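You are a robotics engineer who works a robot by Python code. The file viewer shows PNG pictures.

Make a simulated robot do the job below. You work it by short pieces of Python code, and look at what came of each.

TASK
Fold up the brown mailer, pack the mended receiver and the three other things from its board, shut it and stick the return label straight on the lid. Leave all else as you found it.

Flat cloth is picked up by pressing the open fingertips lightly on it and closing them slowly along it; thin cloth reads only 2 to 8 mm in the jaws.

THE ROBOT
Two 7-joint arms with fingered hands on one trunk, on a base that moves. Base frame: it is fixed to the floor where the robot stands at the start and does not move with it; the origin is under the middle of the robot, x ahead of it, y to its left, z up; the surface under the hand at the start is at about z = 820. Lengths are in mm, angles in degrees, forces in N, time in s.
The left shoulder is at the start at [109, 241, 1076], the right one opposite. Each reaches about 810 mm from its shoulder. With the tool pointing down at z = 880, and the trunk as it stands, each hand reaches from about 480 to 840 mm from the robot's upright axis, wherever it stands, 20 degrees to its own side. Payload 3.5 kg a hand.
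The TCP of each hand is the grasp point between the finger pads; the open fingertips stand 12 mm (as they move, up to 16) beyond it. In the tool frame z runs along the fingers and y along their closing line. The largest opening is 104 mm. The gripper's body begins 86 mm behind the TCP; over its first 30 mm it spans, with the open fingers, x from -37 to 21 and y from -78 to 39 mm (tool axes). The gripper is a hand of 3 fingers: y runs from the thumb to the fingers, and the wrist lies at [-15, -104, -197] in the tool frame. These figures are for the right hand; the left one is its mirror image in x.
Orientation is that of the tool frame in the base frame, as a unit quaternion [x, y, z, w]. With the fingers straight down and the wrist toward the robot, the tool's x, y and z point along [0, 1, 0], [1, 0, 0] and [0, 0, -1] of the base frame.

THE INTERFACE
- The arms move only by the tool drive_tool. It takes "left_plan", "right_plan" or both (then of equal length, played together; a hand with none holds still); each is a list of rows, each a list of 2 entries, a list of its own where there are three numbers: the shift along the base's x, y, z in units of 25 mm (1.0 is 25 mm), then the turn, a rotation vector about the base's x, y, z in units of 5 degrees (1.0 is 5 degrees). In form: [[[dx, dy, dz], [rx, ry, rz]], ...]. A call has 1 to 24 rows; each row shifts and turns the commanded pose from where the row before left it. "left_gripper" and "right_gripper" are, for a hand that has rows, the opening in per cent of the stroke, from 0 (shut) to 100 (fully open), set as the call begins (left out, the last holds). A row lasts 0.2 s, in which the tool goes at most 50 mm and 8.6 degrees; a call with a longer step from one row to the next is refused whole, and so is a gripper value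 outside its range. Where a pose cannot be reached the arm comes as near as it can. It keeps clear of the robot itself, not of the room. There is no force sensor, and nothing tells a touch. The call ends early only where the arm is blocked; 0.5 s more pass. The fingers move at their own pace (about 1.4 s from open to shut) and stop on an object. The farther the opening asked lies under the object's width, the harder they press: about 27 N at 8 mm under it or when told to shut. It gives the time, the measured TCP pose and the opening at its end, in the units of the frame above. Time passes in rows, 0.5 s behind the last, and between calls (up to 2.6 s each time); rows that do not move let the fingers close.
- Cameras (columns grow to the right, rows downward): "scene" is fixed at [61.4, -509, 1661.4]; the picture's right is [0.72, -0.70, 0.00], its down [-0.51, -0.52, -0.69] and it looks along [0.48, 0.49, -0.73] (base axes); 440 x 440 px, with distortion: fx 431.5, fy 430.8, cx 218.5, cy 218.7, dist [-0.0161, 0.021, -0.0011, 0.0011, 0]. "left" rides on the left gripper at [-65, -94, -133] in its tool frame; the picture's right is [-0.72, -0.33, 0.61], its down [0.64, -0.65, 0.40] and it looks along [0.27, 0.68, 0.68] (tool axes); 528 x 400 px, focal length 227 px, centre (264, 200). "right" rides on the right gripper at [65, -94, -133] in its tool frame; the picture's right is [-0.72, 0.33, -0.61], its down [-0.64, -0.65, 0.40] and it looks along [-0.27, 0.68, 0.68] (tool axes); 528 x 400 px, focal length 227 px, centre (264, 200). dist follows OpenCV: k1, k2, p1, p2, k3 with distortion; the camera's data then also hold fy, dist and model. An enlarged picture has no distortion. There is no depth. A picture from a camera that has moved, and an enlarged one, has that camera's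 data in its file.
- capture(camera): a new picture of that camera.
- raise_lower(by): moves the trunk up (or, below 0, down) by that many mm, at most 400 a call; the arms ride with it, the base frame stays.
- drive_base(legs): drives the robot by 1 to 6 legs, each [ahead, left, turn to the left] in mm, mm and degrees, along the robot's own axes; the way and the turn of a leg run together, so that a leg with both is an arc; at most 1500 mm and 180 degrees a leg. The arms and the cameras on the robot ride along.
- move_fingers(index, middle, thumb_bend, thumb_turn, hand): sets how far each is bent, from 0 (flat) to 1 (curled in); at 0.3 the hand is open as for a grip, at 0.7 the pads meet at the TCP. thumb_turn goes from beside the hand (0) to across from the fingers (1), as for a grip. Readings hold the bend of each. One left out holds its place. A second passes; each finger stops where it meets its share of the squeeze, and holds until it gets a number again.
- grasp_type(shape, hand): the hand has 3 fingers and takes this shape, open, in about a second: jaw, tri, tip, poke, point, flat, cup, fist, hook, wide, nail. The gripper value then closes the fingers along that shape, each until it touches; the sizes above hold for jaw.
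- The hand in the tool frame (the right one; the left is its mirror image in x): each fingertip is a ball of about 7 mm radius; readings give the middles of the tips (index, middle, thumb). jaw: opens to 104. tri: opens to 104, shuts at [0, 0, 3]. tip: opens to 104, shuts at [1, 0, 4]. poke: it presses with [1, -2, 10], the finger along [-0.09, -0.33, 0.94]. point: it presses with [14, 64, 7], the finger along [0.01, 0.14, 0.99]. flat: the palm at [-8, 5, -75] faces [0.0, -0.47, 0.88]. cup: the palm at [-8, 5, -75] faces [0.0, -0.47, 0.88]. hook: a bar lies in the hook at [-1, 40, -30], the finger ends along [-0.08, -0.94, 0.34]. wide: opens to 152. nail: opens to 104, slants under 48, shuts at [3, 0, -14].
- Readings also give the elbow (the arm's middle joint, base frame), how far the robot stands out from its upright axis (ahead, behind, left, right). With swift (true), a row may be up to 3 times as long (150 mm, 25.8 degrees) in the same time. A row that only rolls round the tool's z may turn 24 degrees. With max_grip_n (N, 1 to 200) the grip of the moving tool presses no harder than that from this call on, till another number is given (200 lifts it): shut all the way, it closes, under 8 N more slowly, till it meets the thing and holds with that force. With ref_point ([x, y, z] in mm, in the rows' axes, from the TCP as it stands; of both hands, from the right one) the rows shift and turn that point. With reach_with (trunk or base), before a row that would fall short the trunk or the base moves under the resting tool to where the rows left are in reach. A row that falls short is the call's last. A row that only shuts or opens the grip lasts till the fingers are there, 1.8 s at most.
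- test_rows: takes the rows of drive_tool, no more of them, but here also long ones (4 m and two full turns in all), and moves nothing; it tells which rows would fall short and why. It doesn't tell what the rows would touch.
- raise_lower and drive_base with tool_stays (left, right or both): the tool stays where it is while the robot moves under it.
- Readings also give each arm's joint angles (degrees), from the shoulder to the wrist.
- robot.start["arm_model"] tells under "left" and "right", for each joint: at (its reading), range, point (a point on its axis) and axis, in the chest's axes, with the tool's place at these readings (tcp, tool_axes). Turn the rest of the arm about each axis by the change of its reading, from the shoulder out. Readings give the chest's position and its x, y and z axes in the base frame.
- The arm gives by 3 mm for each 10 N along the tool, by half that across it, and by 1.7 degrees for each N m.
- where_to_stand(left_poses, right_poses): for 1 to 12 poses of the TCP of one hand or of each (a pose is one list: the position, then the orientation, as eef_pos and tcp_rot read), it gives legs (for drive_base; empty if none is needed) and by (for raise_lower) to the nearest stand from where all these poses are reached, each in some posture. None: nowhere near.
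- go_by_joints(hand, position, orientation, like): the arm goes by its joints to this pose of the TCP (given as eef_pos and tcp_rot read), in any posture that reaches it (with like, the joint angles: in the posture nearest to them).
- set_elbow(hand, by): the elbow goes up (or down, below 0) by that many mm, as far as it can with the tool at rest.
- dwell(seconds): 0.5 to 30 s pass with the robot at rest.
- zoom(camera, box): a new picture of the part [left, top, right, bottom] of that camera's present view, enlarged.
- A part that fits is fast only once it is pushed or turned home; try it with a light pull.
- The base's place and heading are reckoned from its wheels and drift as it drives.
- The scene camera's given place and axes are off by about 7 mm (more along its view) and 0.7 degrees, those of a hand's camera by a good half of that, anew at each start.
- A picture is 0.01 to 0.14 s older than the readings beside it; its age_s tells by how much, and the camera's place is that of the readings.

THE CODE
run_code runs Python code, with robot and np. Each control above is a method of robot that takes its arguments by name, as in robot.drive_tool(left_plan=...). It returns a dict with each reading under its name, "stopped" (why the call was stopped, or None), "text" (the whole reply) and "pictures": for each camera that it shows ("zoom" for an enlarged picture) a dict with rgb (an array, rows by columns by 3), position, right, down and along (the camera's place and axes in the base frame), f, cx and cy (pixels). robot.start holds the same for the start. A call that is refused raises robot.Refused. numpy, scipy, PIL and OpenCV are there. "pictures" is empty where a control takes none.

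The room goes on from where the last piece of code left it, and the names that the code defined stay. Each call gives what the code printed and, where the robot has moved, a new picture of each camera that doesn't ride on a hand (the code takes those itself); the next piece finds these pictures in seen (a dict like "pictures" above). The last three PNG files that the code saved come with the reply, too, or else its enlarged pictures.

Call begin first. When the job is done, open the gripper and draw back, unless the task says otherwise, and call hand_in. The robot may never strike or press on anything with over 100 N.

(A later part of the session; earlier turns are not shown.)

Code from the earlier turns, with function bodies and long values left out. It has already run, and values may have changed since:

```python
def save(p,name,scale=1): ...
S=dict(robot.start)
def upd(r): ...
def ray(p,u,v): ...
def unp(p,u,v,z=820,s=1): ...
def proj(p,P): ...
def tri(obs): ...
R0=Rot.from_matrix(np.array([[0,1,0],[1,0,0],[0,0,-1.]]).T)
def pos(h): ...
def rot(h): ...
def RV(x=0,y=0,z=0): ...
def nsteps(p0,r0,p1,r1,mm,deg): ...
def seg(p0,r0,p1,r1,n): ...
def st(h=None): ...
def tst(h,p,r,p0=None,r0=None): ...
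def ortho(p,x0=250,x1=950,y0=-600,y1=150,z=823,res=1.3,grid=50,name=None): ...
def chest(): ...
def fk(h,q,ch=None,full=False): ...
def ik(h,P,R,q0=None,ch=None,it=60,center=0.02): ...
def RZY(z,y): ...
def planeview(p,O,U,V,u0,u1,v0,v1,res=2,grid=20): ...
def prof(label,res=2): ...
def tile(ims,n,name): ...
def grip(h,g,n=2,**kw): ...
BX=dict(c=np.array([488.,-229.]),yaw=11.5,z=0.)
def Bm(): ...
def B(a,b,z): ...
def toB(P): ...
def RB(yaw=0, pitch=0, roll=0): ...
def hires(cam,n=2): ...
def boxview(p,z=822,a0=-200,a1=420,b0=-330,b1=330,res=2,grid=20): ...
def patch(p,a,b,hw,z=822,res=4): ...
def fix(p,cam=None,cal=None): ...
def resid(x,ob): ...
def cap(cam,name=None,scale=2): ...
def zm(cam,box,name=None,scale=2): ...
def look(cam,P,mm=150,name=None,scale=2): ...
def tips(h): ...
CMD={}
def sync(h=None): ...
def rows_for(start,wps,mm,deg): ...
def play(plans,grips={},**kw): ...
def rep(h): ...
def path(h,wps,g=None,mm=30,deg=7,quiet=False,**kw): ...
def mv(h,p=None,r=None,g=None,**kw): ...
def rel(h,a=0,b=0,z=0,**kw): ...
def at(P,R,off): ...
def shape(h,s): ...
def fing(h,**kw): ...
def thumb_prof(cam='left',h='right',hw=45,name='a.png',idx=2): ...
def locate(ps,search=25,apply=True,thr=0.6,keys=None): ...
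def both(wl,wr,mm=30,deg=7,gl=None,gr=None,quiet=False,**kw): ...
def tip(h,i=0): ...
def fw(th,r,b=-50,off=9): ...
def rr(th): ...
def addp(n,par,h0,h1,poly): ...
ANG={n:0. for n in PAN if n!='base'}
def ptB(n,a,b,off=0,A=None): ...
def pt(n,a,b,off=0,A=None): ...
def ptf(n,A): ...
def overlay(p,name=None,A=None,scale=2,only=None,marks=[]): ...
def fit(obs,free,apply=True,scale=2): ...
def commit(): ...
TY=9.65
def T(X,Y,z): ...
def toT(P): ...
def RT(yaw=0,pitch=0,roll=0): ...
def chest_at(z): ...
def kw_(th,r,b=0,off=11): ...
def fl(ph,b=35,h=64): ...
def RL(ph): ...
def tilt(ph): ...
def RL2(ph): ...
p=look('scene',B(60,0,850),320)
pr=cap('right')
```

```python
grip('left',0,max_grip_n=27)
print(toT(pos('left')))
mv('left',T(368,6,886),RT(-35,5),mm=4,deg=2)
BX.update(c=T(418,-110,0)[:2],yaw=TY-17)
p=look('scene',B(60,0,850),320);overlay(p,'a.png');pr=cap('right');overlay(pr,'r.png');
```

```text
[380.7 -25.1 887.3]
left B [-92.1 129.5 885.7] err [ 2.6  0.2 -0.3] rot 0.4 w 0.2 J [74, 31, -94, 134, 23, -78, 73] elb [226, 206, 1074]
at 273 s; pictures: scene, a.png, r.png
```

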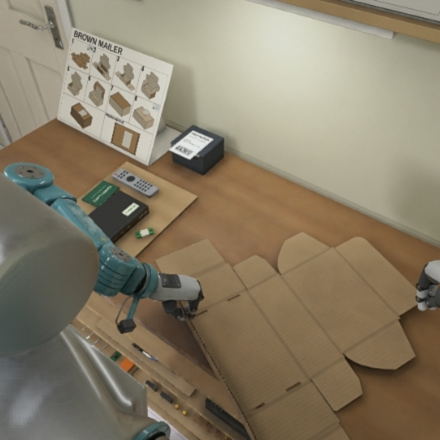

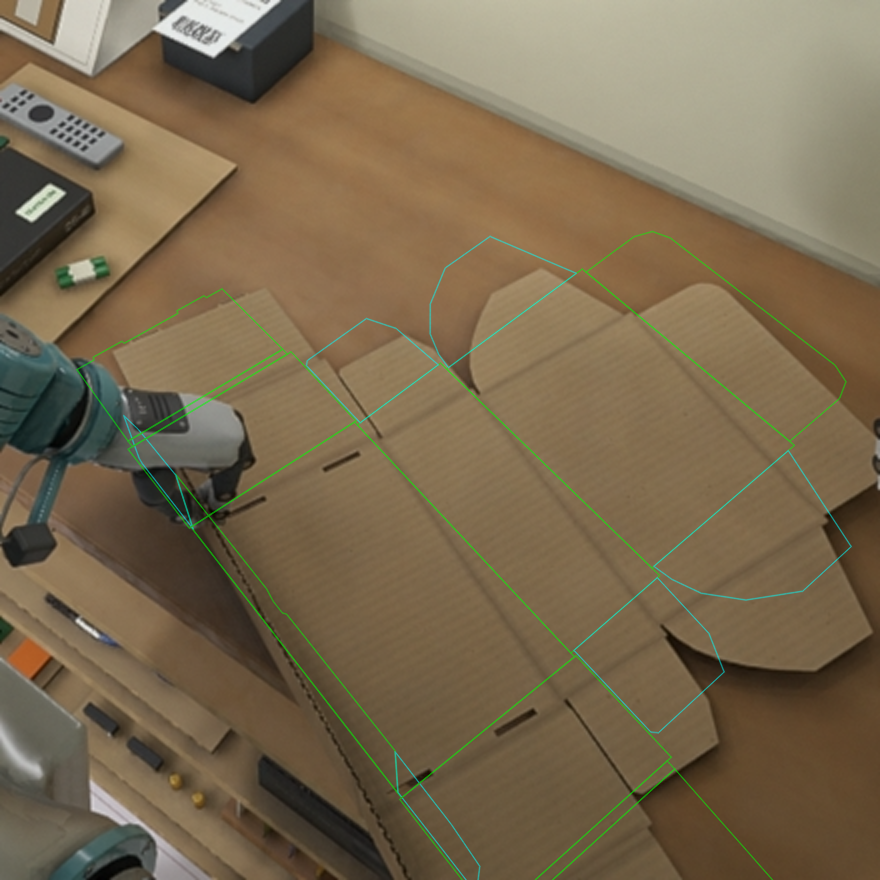

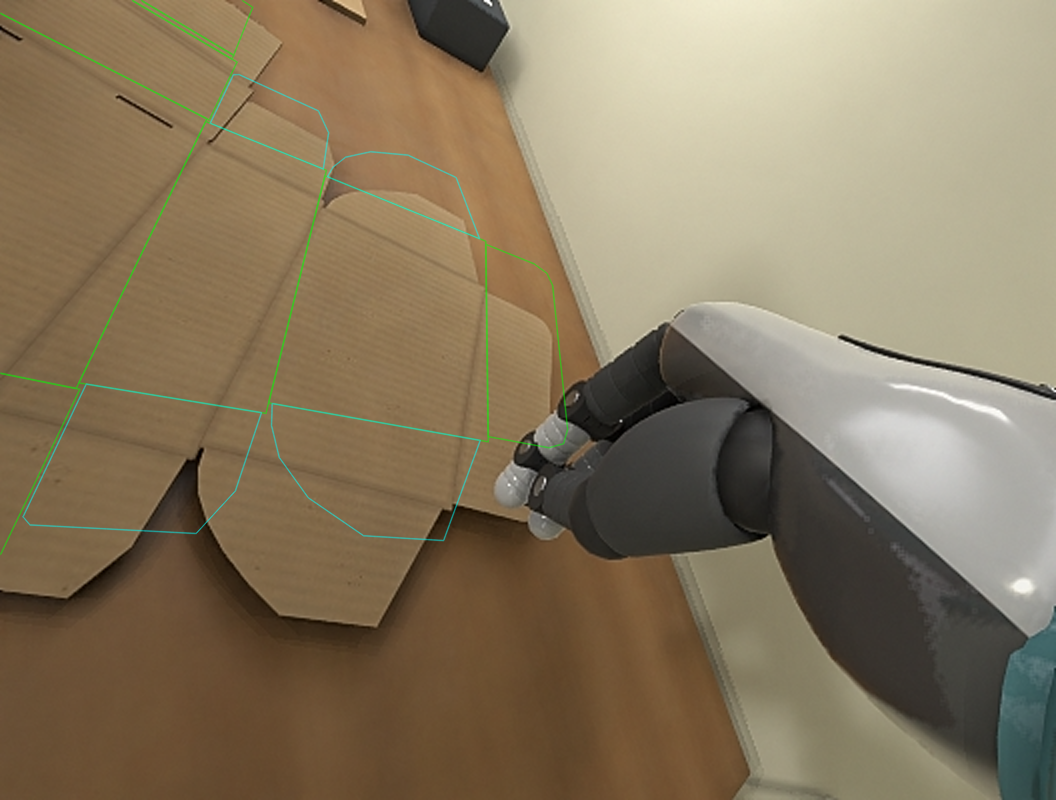

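```python
fit([(p,'base',79,-121,568,701),(p,'base',79,121,381,437),(p,'iL',73.5,303,267,290),(p,'iL',-73.5,303,114,351),(pr,'base',79,121,210,142),(p,'dR',287.5,-190.5,871,632),(p,'dL',287.5,190.5,541,269),(pr,'dR',287.5,-190.5,377,627),(pr,'lid',322,-112,447,509),(pr,'lid',322,112,482,285),(p,'lid',322,112,632,312),(p,'lid',322,-112,827,522)],['da','db','rz','K','lid'])
commit()
grip('left',40);rel('left',z=50)
mv('left',B(30,10,940),RB(-45),g=0)
mv('left',B(45,10,828.5),mm=15)
ANG['F']=91
p=look('scene',B(60,0,850),320);pr=cap('right');locate([p,cap('left')],thr=0.8)
overlay(p,'a.png');overlay(pr,'r.png');
shape('right','hook');upd(robot.dwell(seconds=1.5));print(S['right_fingertips'],S['right_bend'])
```

```text
{'da': -9.1, 'db': -11.5, 'rz': -8.1, 'K': 18.5, 'lid': -19.3} res [1.  1.3 1.7 1.4 1.9 1.5 1.9 2.8 1.4 2.2 1.9 0.6]
{'c': array([ 393.6, -255.4]), 'yaw': np.float64(-15.445784035032451), 'z': 0.0} T [ 405.9 -118.3] -25.09578403503245
left B [-86.1  96.9 934.3] err [ 1.   0.4 -1.7] rot 0.4 w 41.0 J [80, 31, -90, 137, 33, -82, 73] elb [243, 206, 1102]
left B [ 32.    9.7 939.6] err [ 2.  -0.3 -0.4] rot 0.3 w 11.6 J [88, 10, -89, 94, 70, -55, 18] elb [292, 108, 1138]
left B [ 47.8   9.  833.7] err [ 2.8 -1.   5.2] rot 0.7 w 0.2 J [79, 6, -95, 82, 64, -43, 13] elb [283, 91, 1085]
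scene (42.2, 116.6) -> [ 49.2 141.6] 0.42
scene (42.2, -116.6) -> [  67.2 -118.9] 0.23
scene (-42.2, 116.6) -> [-43.5 104.9] 0.25
scene (-42.2, -116.6) -> [ -34.5 -106.3] 0.18
left (42.2, 116.6) -> [ 67.2 126.9] 0.14
left (42.2, -116.6) -> [  60.2 -102.6] 0.18
left (-42.2, 116.6) -> [-34.2 123.6] 1.00
left (-42.2, -116.6) -> [ -17.5 -120.6] 0.10
too few
[[8.4, 32.2, -16.7], [-11.0, 37.0, -10.1], [49.2, 48.1, -41.2]] [0.59, 0.52, 0.76, 0.13]
at 283 s; pictures: scene, a.png, r.png
```

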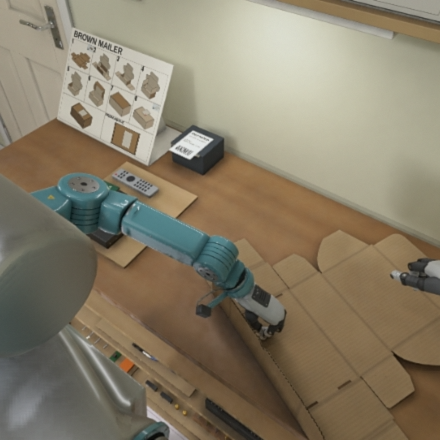

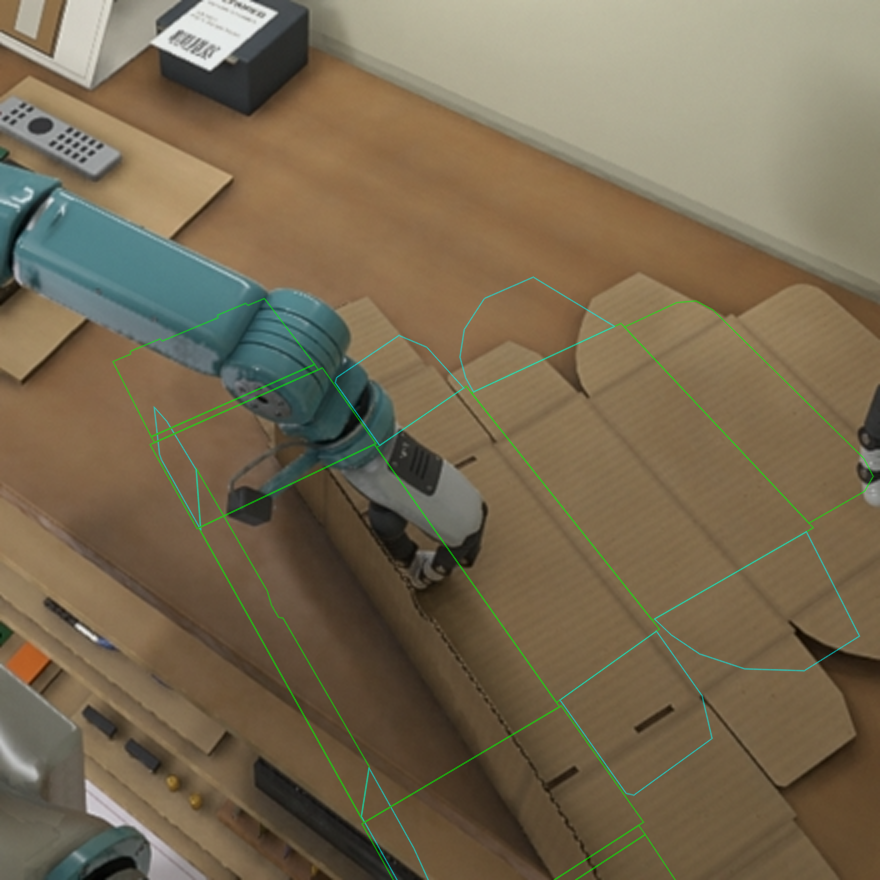

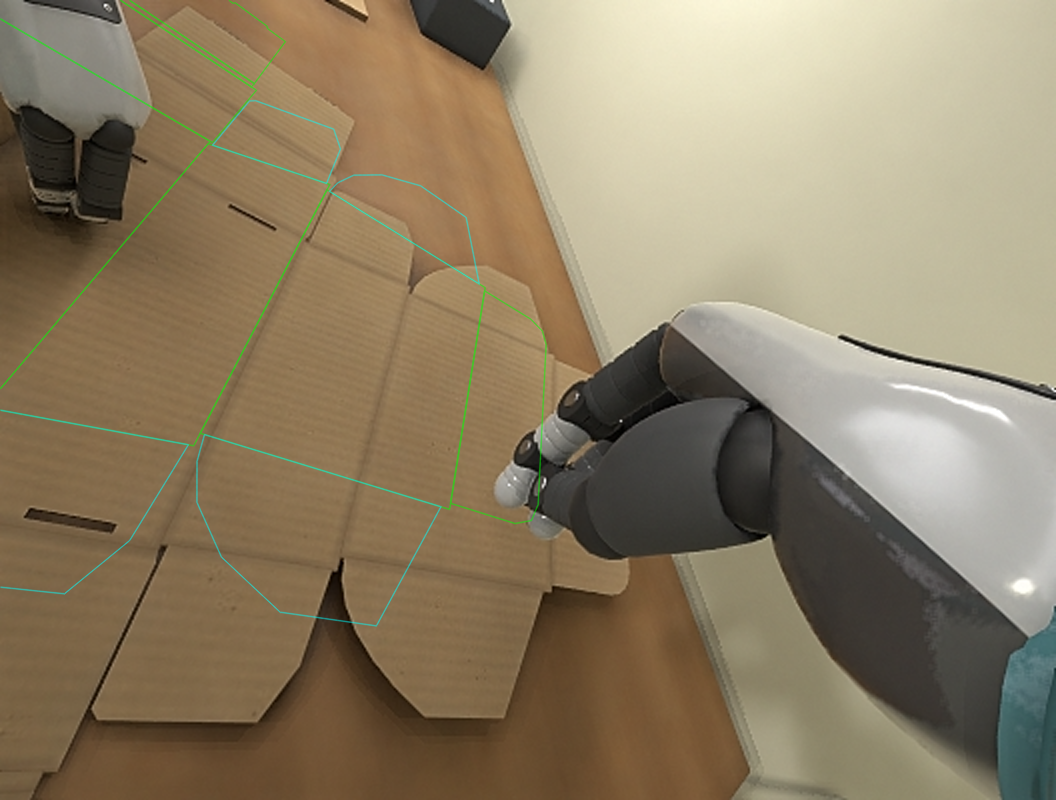

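```python
pl=cap('left','l.png');look('scene',pos('left'),120,'a.png')
print(S['left_fingertips'],S['left_bend'])
```

```text
[[-6.5, 2.6, 3.8], [7.5, -0.3, 1.7], [-0.4, -3.8, 2.0]] [0.71, 0.72, 0.72, 1.0]
at 283 s; pictures: l.png, a.png
```

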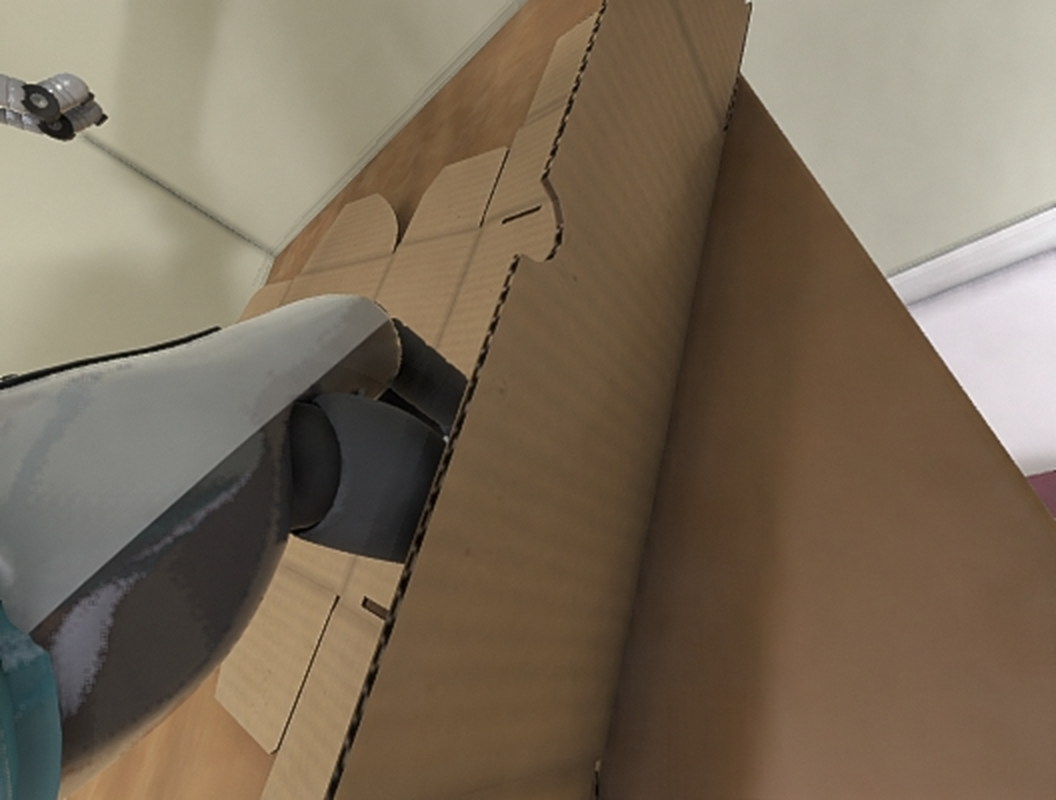

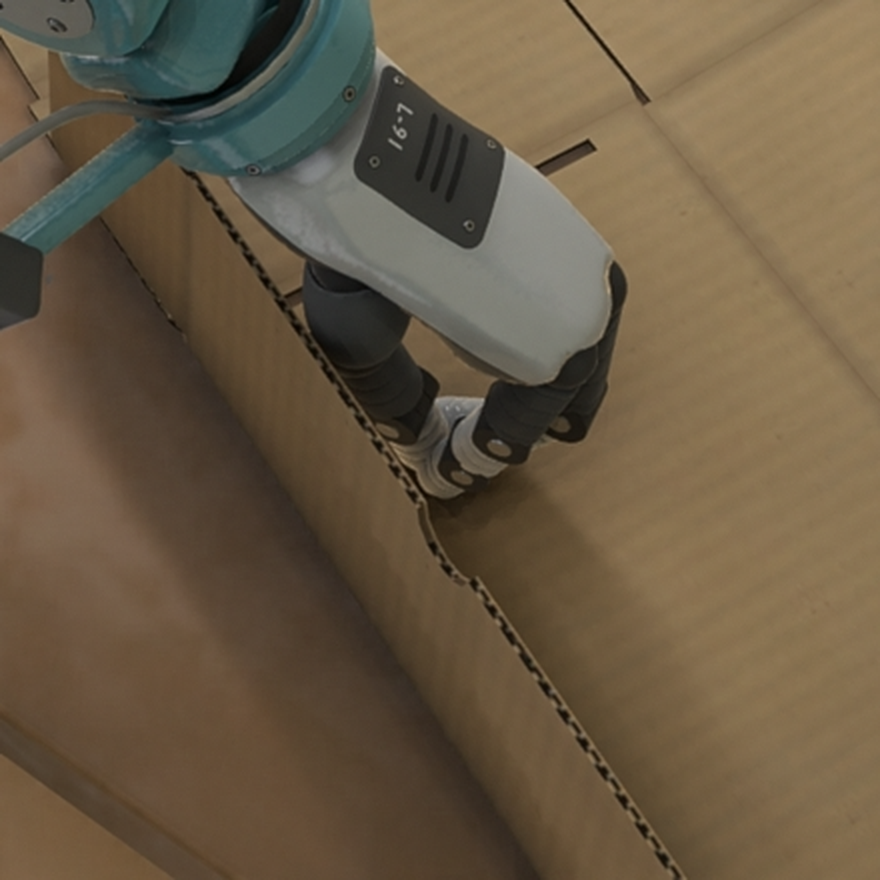

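```python
ANG.update(K=10,lid=0)
fit([(p,'base',79,-121,705,698),(p,'base',79,121,494,441),(p,'iL',73.5,303,368,297),(pr,'base',79,121,308,239),(pr,'base',79,-121,165,547),(p,'dL',287.5,190.5,640,272),(pr,'dR',287.5,-190.5,504,717),(pr,'lid',322,-112,549,592),(pr,'lid',322,112,552,354),(p,'lid',322,112,734,315),(pl,'F',-166.5,11,520,256),(pl,'F',-166.5,-11,548,176),(pl,'base',79,-121,482,227),(pl,'base',79,121,337,594)],['da','db','rz','K','lid','F'])
commit();print(toB(pos('left')))
P=toB(CMD['left'][0])
mv('left',B(P[0],P[1],837),mm=10)
mv('left',B(P[0],-10,837),RB(-75),mm=10)
rel('left',a=-95,mm=6)
BX['c']=B(-80,0,0)[:2]
p=look('scene',B(60,0,850),320);pr=cap('right');locate([p,cap('left')],thr=0.8)
overlay(p,'a.png');overlay(pr,'r.png');
```

```text
{'da': 89.2, 'db': -45.3, 'rz': 1.0, 'K': 15.9, 'lid': -14.7, 'F': 86.6} res [2.9 1.1 1.3 2.5 1.3 1.3 0.6 1.1 2.8 2.  1.6 0.6 2.6 0.8]
{'c': array([ 467.5, -322.8]), 'yaw': np.float64(-14.403299590847398), 'z': 0.0} T [ 467.5 -197.2] -24.0532995908474
[-40.5  55.  833.7]
left B [-41.8  57.2 835.4] err [ 1.4  1.1 -1.6] rot 0.3 w 0.2 J [79, 6, -95, 83, 64, -44, 13] elb [283, 88, 1084]
left B [-41.6  -9.4 835.4] err [ 1.6  0.6 -1.6] rot 0.2 w 0.2 J [76, -8, -90, 60, 91, -51, -38] elb [283, 8, 1077]
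left B [-137.3   -9.3  836.3] err [ 0.9  0.7 -0.7] rot 0.1 w 0.2 J [78, 4, -98, 92, 76, -45, -10] elb [281, 74, 1082]
scene (42.2, 116.6) -> [ 50.2 119.3] 0.96
scene (42.2, -116.6) -> [  52.5 -114.3] 0.97
scene (-42.2, 116.6) -> [-17.5 128.9] 0.59
scene (-42.2, -116.6) -> [ -20.2 -114.9] 0.67
left (42.2, 116.6) -> [ 51.9 114.6] 1.00
left (42.2, -116.6) -> [  66.2 -126.3] 0.31
left (-42.2, 116.6) -> [-29.2 117.6] 0.42
left (-42.2, -116.6) -> [ -17.2 -112.3] 0.15
shift [9.6 0.7] turn 0.4 res 3.0
{'c': array([ 399.5, -304.6]), 'yaw': np.float64(-14.031576133092893), 'z': 0.0}
at 289 s; pictures: scene, a.png, r.png
```

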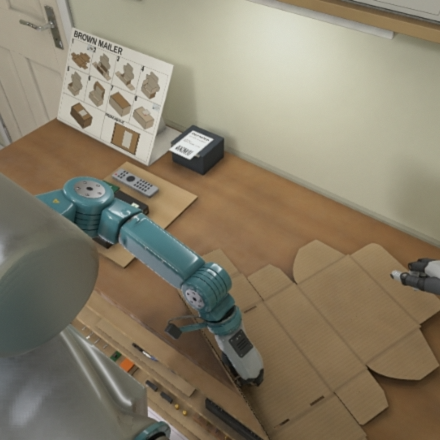

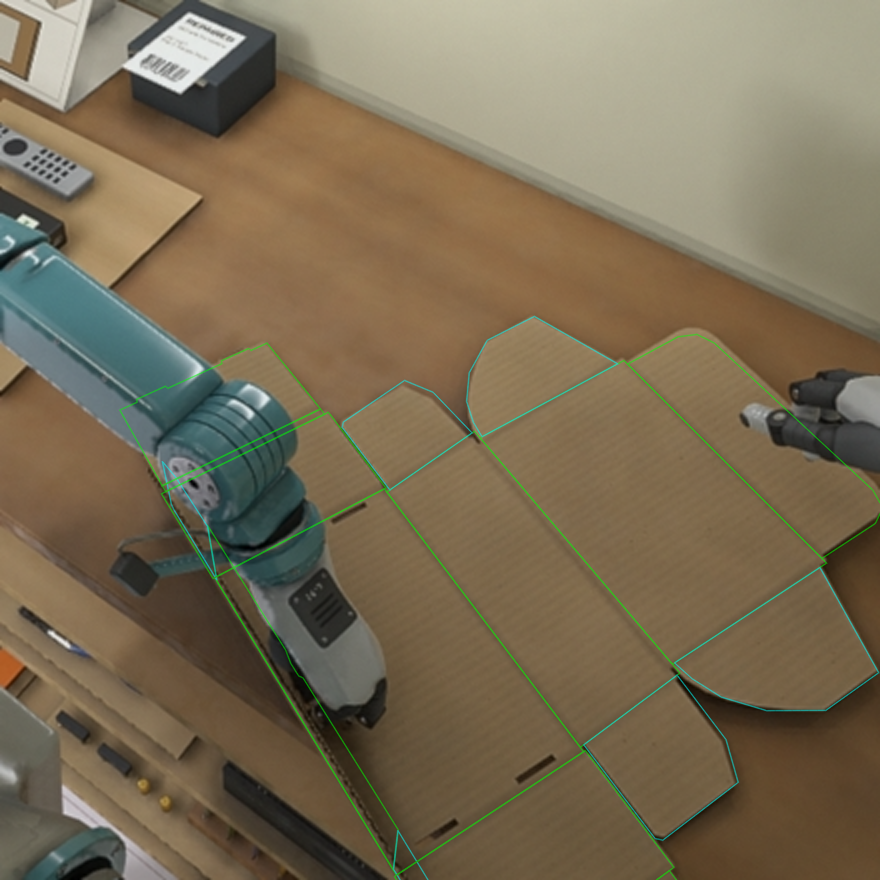

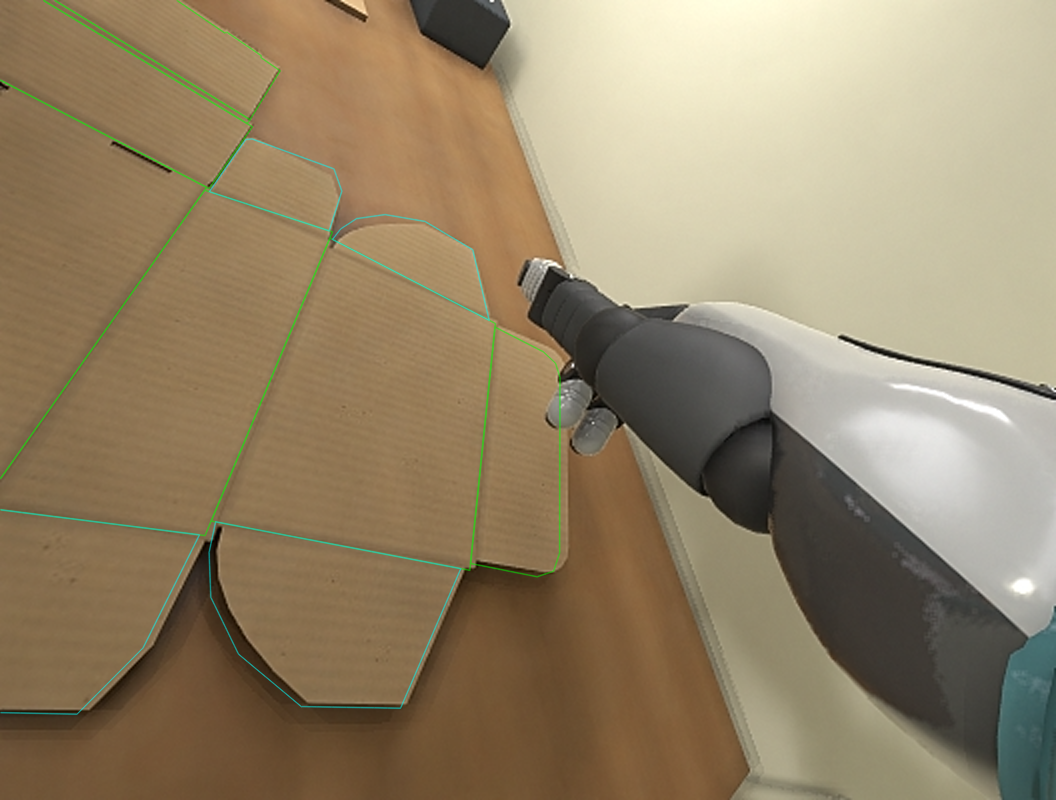

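```python
ANG.update(K=8.5,lid=-1)
mv('left',B(42,15,839),RB(-45),mm=12);mv('left',B(42,15,828),mm=10)
p=look('scene',B(60,0,850),320);pr=cap('right');locate([p],thr=0.8)
overlay(p,'a.png');overlay(pr,'r.png');print(toT(B(0,0,0)))
HK=np.mean(np.array(S['right_fingertips'][:2]),0);print(HK)
q0=None
for th,yaw,pit in [(3,0,0),(3,0,10),(30,0,10),(60,0,10),(90,20,10),(115,45,10),(138,60,0)]:
    P,R=at(kw_(th,308,b=15),RB(yaw,pit),HK);q=ik('right',P,R,q0);q0=q[0];print('  ',th,toT(P),q[0],'%.0f %.0f m%.0f'%q[1:4],toT(q[4][3]),toT(q[4][5]))
```

```text
left B [ 44.4  16.6 837. ] err [ 2.4  1.6 -2. ] rot 0.4 w 0.2 J [78, -1, -94, 76, 62, -45, 15] elb [289, 49, 1084]
left B [ 43.4  15.7 833.7] err [1.4 0.7 5.7] rot 0.5 w 0.2 J [78, -2, -94, 75, 62, -45, 16] elb [283, 48, 1078]
scene (42.2, 116.6) -> [ 55.9 138.3] 0.44
scene (42.2, -116.6) -> [  42.2 -115.3] 0.98
scene (-42.2, 116.6) -> [-41.2 101.3] 0.32
scene (-42.2, -116.6) -> [ -29.5 -115.3] 0.65
too few
[ 403.5 -167.8    0. ]
[ -1.3  34.6 -13.4]
   3 [ 732.9 -294.5  815.2] [  84.2   10.2 -120.2   19.2   88.6  -38.2   48.8] 25 1 m17 [ 350.  -275.  1101.6] [ 612.3 -272.4 1003.9]
   3 [ 735.5 -295.6  809.4] [  80.1   12.  -102.4   24.5   50.6  -35.9   67. ] 0 0 m22 [ 345.2 -280.9 1089.1] [ 603.9 -254.4  985.6]
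   30 [ 702.6 -281.2  948.8] [ 92.3  31.5 -92.5  67.9  42.7 -63.3  73.4] 0 0 m52 [ 330.3 -378.5 1159.4] [ 571.  -240.  1124.9]
   60 [ 603.1 -237.6 1065.5] [105.   40.6 -89.2 100.3  49.6 -87.7  82. ] 0 0 m27 [ 304.6 -419.8 1218. ] [ 471.4 -196.3 1241.7]
   90 [ 460.3 -186.9 1112.3] [115.8  51.6 -86.2 133.1  63.4 -90.4  83.3] 0 0 m11 [ 257.4 -463.1 1253.5] [ 322.6 -193.2 1288.4]
   115 [ 341.7 -147.9 1088.1] [122.9  56.5 -87.7 144.   81.  -75.6  69.2] 25 8 m0 [ 230.3 -479.7 1268.7] [ 267.9 -203.4 1292.4]
   138 [ 250.3 -116.3 1024.4] [121.4  42.6 -95.3 144.   89.5 -69.8  65.4] 47 15 m0 [ 281.5 -427.8 1280.8] [ 266.9 -149.6 1253.9]
at 292 s; pictures: scene, a.png, r.png
```

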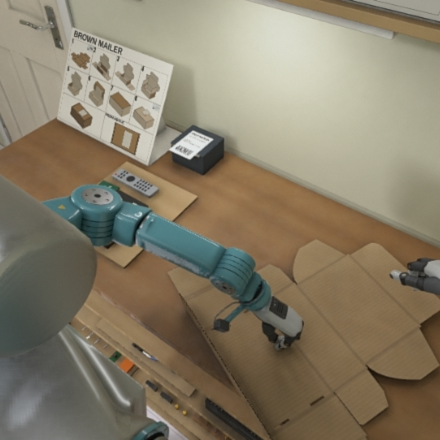

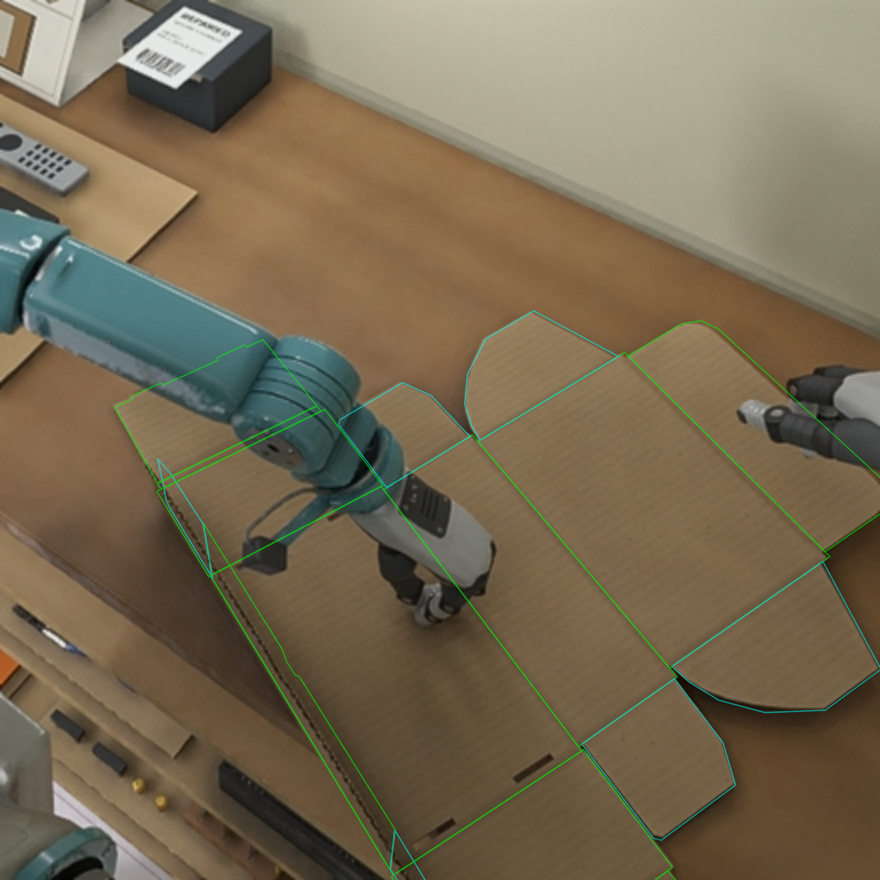

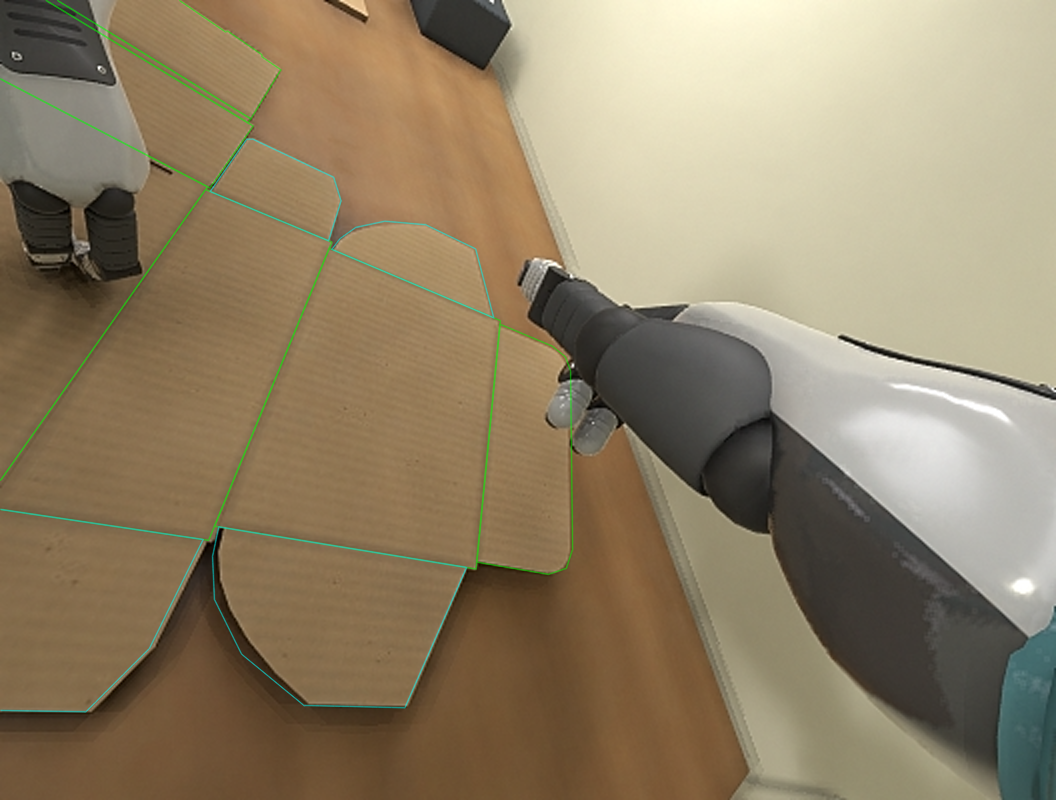

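```python
def test(h,wps,mm=30,deg=7):
    p0,r0=CMD[h];rows=[]
    for p,r in wps: rows+=seg(p0,r0,p,r,1);p0,r0=np.array(p,float),r
    t=robot.test_rows(**{h+'_plan':rows})['text'];print(t.split('\n')[0]);return 'every row' in t
R=RB(0,10)
w=[at(B(330,-20,960),R,HK),at(B(413,-20,900),R,HK),at(B(413,-20,848),R,HK),at(B(388,-20,848),R,HK)]
if test('right',w):
    path('right',w[:2]);path('right',w[2:],mm=10)
overlay(cap('right'),'r.png');overlay(cap('left'),'l.png');
```

```text
every row is in reach
right B [380.9 -20.2 879.6] err [-0.4 -1.5 -1.2] rot 0.4 w 40.0 J [91, 20, -115, 35, 64, -37, 65] elb [373, -467, 1147]
right B [357.7 -20.9 828.4] err [ 1.5 -2.2 -0.4] rot 0.5 w 40.0 J [74, 24, -75, 42, 29, -46, 62] elb [352, -488, 1078]
at 299 s; pictures: scene, r.png, l.png
```

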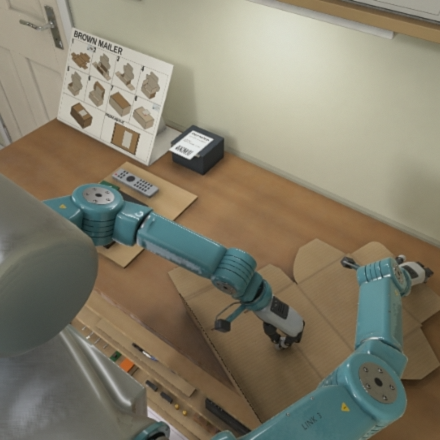

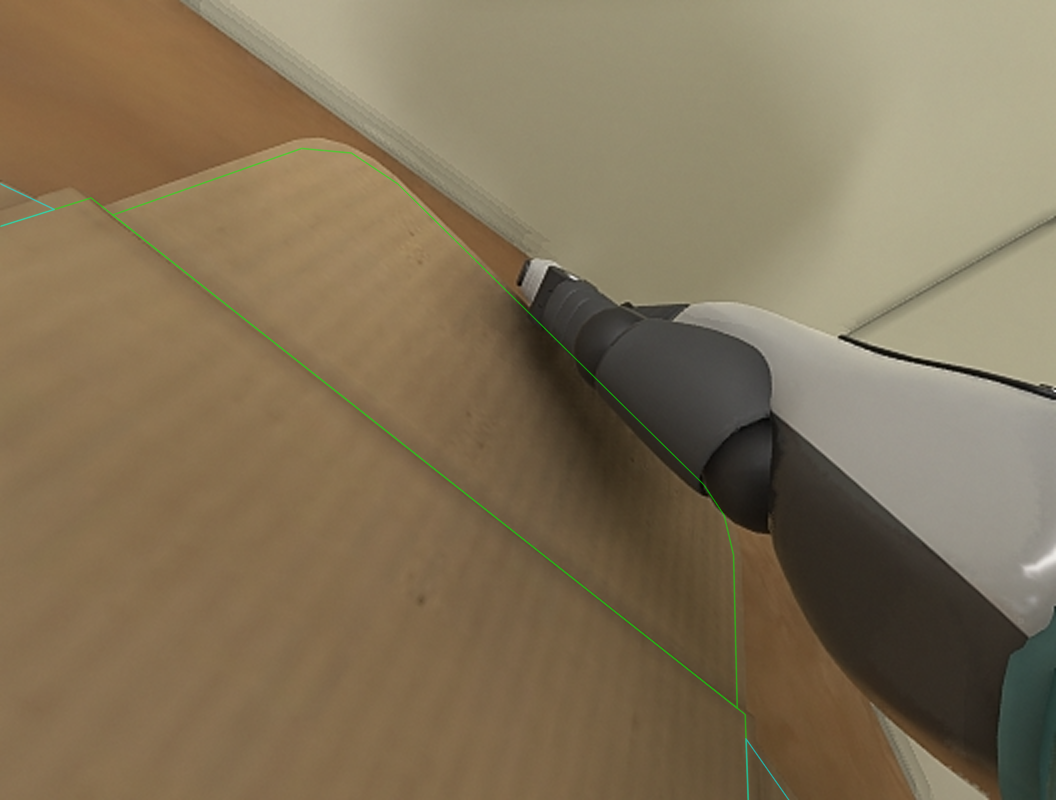

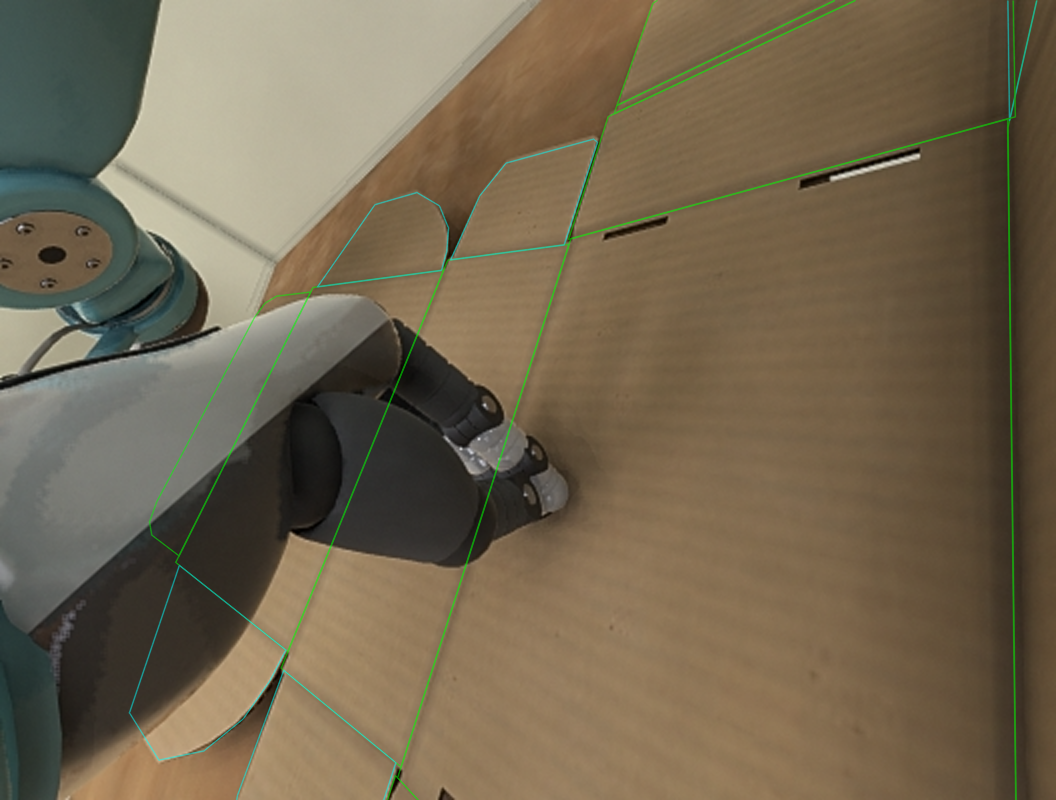

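```python
fing('right',thumb_bend=0.2,thumb_turn=0.0)
path('right',[at(kw_(t,310,b=-20,off=11),R,HK) for t in range(10,46,5)],mm=14)
rep('left')
ANG.update(K=40,lid=5,tuck=3)
p=look('scene',B(100,0,950),320);pl=cap('left');pr=cap('right')
overlay(p,'a.png');overlay(pr,'r.png');overlay(pl,'l.png');
```

```text
right [0.57, 0.52, 0.33, 0.02] [[7.3, 35.0, -16.1], [-11.0, 37.0, -10.1], [101.1, 1.3, -66.4]]
right B [ 274.4  -19.4 1015. ] err [ 0.2 -0.7 -0.7] rot 0.5 w 123.8 J [85, 42, -70, 89, 36, -82, 67] elb [341, -578, 1144]
left B [ 46.3  16.2 833.1] err [4.3 1.2 5.1] rot 0.7 w 0.2 J [78, -2, -95, 74, 62, -44, 16] elb [286, 45, 1086]
at 304 s; pictures: scene, a.png, r.png, l.png
```

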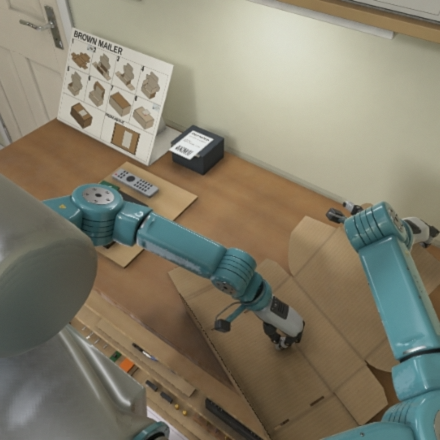

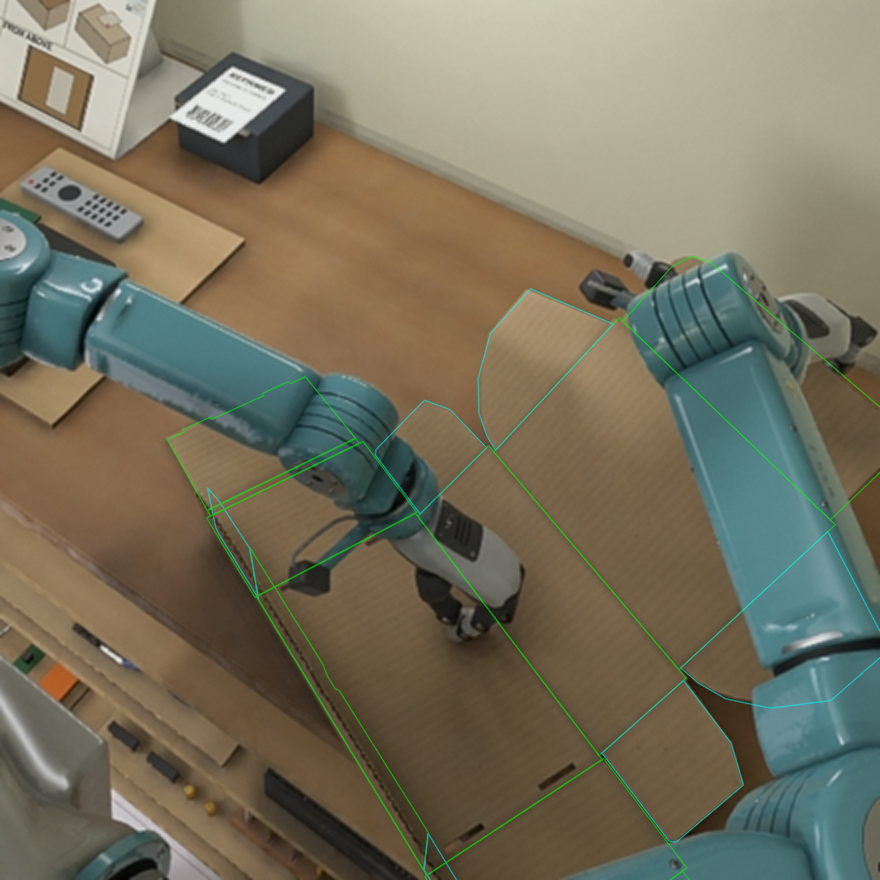

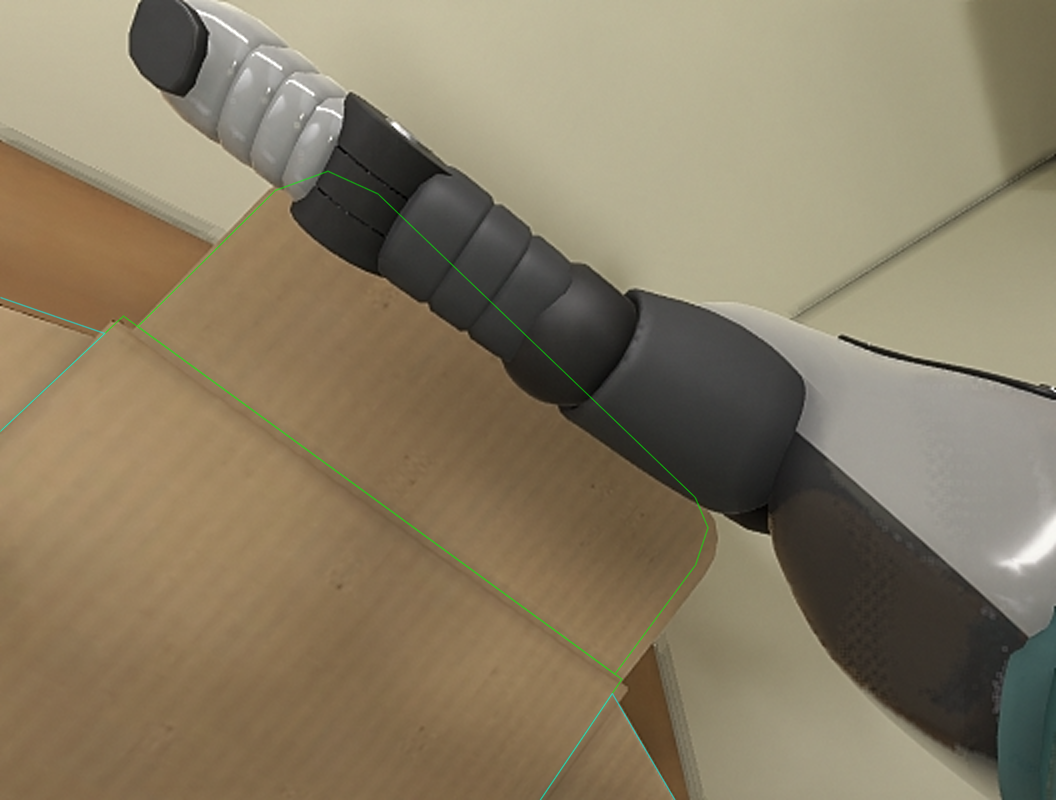

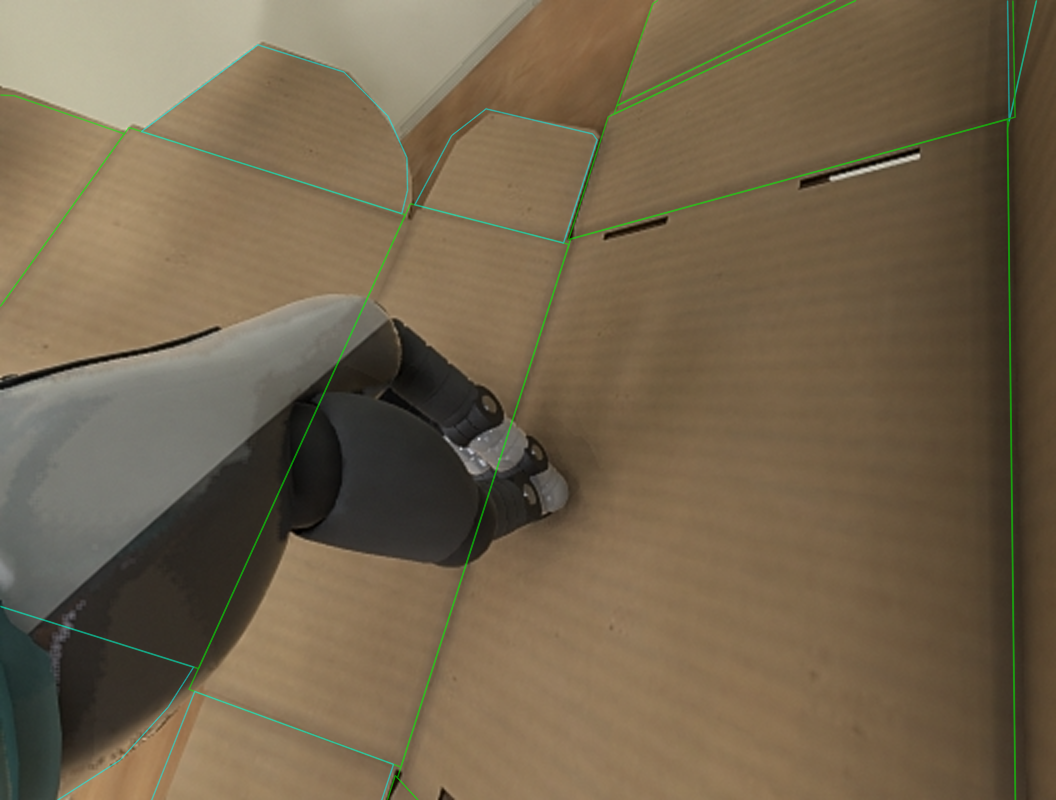

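```python
path('right',[at(kw_(t,310,b=-20,off=11),R,HK) for t in [35,25,19]],mm=14)
path('left',[(B(25,40,860),RB(-45)),(B(20,120,950),RB(-45)),(B(0,258,950),RB(-30))])
grip('left',100);mv('left',B(0,258,850));mv('left',B(0,258,828.5),mm=10)
ANG.update(K=19,lid=0,tuck=0)
p=look('scene',B(100,0,950),320);locate([p],thr=0.8);overlay(p,'a.png');overlay(cap('right'),'r.png')
print(toB(tips('left')))
q0=None
for cz in [1260,1320]:
  print(cz,ik('left',*CMD['left'],None,chest_at(cz))[:4])
  for th,yaw,pit in [(45,0,10),(60,0,10),(90,0,10),(90,20,10),(115,30,0),(138,45,0),(145,45,0)]:
    P,R_=at(kw_(th,308,b=-20),RB(yaw,pit),HK);q=ik('right',P,R_,q0,chest_at(cz));q0=q[0];print('  ',th,toT(P),q[0],'%.0f %.0f m%.0f'%q[1:4],toT(q[4][3]),toT(q[4][5]))
```

```text
right B [344.8 -17.9 894.2] err [ 0.9  0.8 -0.6] rot 0.4 w 124.2 J [77, 31, -74, 59, 31, -58, 63] elb [348, -526, 1101]
left B [  1.4 259.6 949. ] err [ 1.4  1.6 -1. ] rot 0.1 w 0.2 J [89, 40, -87, 105, 74, -53, 15] elb [220, 246, 1154]
left B [  1.3 259.5 848.5] err [ 1.3  1.5 -1.5] rot 0.2 w 99.2 J [78, 37, -90, 99, 64, -44, 14] elb [217, 236, 1098]
left B [  2.1 257.9 832.7] err [ 2.1 -0.1  4.2] rot 1.2 w 102.8 J [77, 37, -92, 97, 62, -41, 14] elb [215, 233, 1090]
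scene (42.2, 116.6) -> [ 40.5 117.9] 0.96
scene (42.2, -116.6) -> [  40.2 -115.6] 0.95
scene (-42.2, 116.6) -> [-44.2 117.6] 0.96
scene (-42.2, -116.6) -> [ -30.2 -115.6] 0.59
shift [-1.9  1.1] turn -0.0 res 0.2
{'c': array([ 397.9, -303.1]), 'yaw': np.float64(-14.054658802190223), 'z': 0.0}
[[ 53.1 221.4 831.4]
 [ 59.2 237.9 830.1]
 [-47.9 286.3 829.1]]
1260 (array([ 63.9,  30.8, -87.8,  83. ,  61.7, -36.5,   4.2]), np.float64(1.8758866506294801e-13), np.float64(4.238300317268856e-15), 53.82532889745287)
   45 [ 644.5 -292.8 1014.3] [ 76.   38.9 -72.8  83.3  31.3 -73.9  69.9] 0 0 m41 [ 284.3 -413.  1183.6] [ 512.9 -251.5 1190.4]
   60 [ 587.7 -267.9 1065.5] [ 81.3  44.4 -74.5 101.9  35.6 -86.8  76.6] 0 0 m28 [ 273.1 -435.9 1209.4] [ 456.1 -226.6 1241.7]
   90 [ 448.  -206.6 1112.3] [ 101.8   46.   -90.2  133.6   51.3 -104.8  104.2] 0 0 m10 [ 271.8 -441.6 1284.6] [ 316.4 -165.3 1288.4]
   90 [ 445.  -217.2 1112.3] [100.5  59.5 -88.6 137.8  49.8 -85.   82.6] 0 0 m6 [ 219.7 -488.9 1275.6] [ 307.2 -223.4 1288.4]
   115 [ 321.9 -170.3 1093.9] [111.2  51.7 -93.5 144.   73.8 -85.9  86. ] 24 8 m0 [ 244.6 -463.1 1314.6] [ 268.5 -184.3 1308.5]
   138 [ 230.9 -138.4 1024.4] [100.2  36.7 -99.5 144.   68.4 -83.7  86.3] 60 19 m0 [ 302.  -402.5 1276.1] [ 252.  -129.4 1240.5]
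   145 [ 208.5 -128.6  995.8] [  90.6   21.3 -102.7  144.    58.3  -97.9  101.5] 65 19 m0 [ 334.7 -328.7 1228.7] [ 207.5  -81.3 1198.1]
1320 (array([ 58.3,  23.8, -90. ,  66.4,  70.4, -28.3,  -8.7]), np.float64(1.7876893743688704e-13), np.float64(9.275400827603687e-15), 46.75023546856138)
   45 [ 644.5 -292.8 1014.3] [ 79.5  35.7 -92.2  73.9  34.3 -61.1  80.2] 0 0 m54 [ 283.3 -397.6 1255.9] [ 512.9 -251.5 1190.4]
   60 [ 587.7 -267.9 1065.5] [ 80.4  42.8 -86.5  95.9  33.4 -76.8  83.5] 0 0 m38 [ 263.9 -428.5 1267.2] [ 456.1 -226.6 1241.7]
   90 [ 448.  -206.6 1112.3] [  89.2   45.4  -92.3  130.4   39.2 -101.6  104. ] 0 0 m13 [ 260.2 -439.2 1301.4] [ 316.4 -165.3 1288.4]
   90 [ 445.  -217.2 1112.3] [ 86.4  58.4 -89.5 134.6  37.2 -81.2  83.4] 0 0 m9 [ 209.3 -485.5 1297.6] [ 307.2 -223.4 1288.4]
   115 [ 321.9 -170.3 1093.9] [ 91.1  52.6 -93.  144.   54.2 -86.2  85.6] 20 6 m0 [ 234.2 -466.1 1309.6] [ 259.6 -187.6 1299.1]
   138 [ 230.9 -138.4 1024.4] [ 72.1  44.2 -96.8 144.   39.8 -84.8  78.8] 52 13 m0 [ 247.7 -434.1 1230.5] [ 225.3 -155.4 1217. ]
   145 [ 208.5 -128.6  995.8] [  44.4   36.5  -87.4  144.    15.5 -101.3   72.1] 56 10 m0 [ 201.4 -399.7 1124.5] [ 174.5 -125.3 1172.6]
at 313 s; pictures: scene, a.png, r.png
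```

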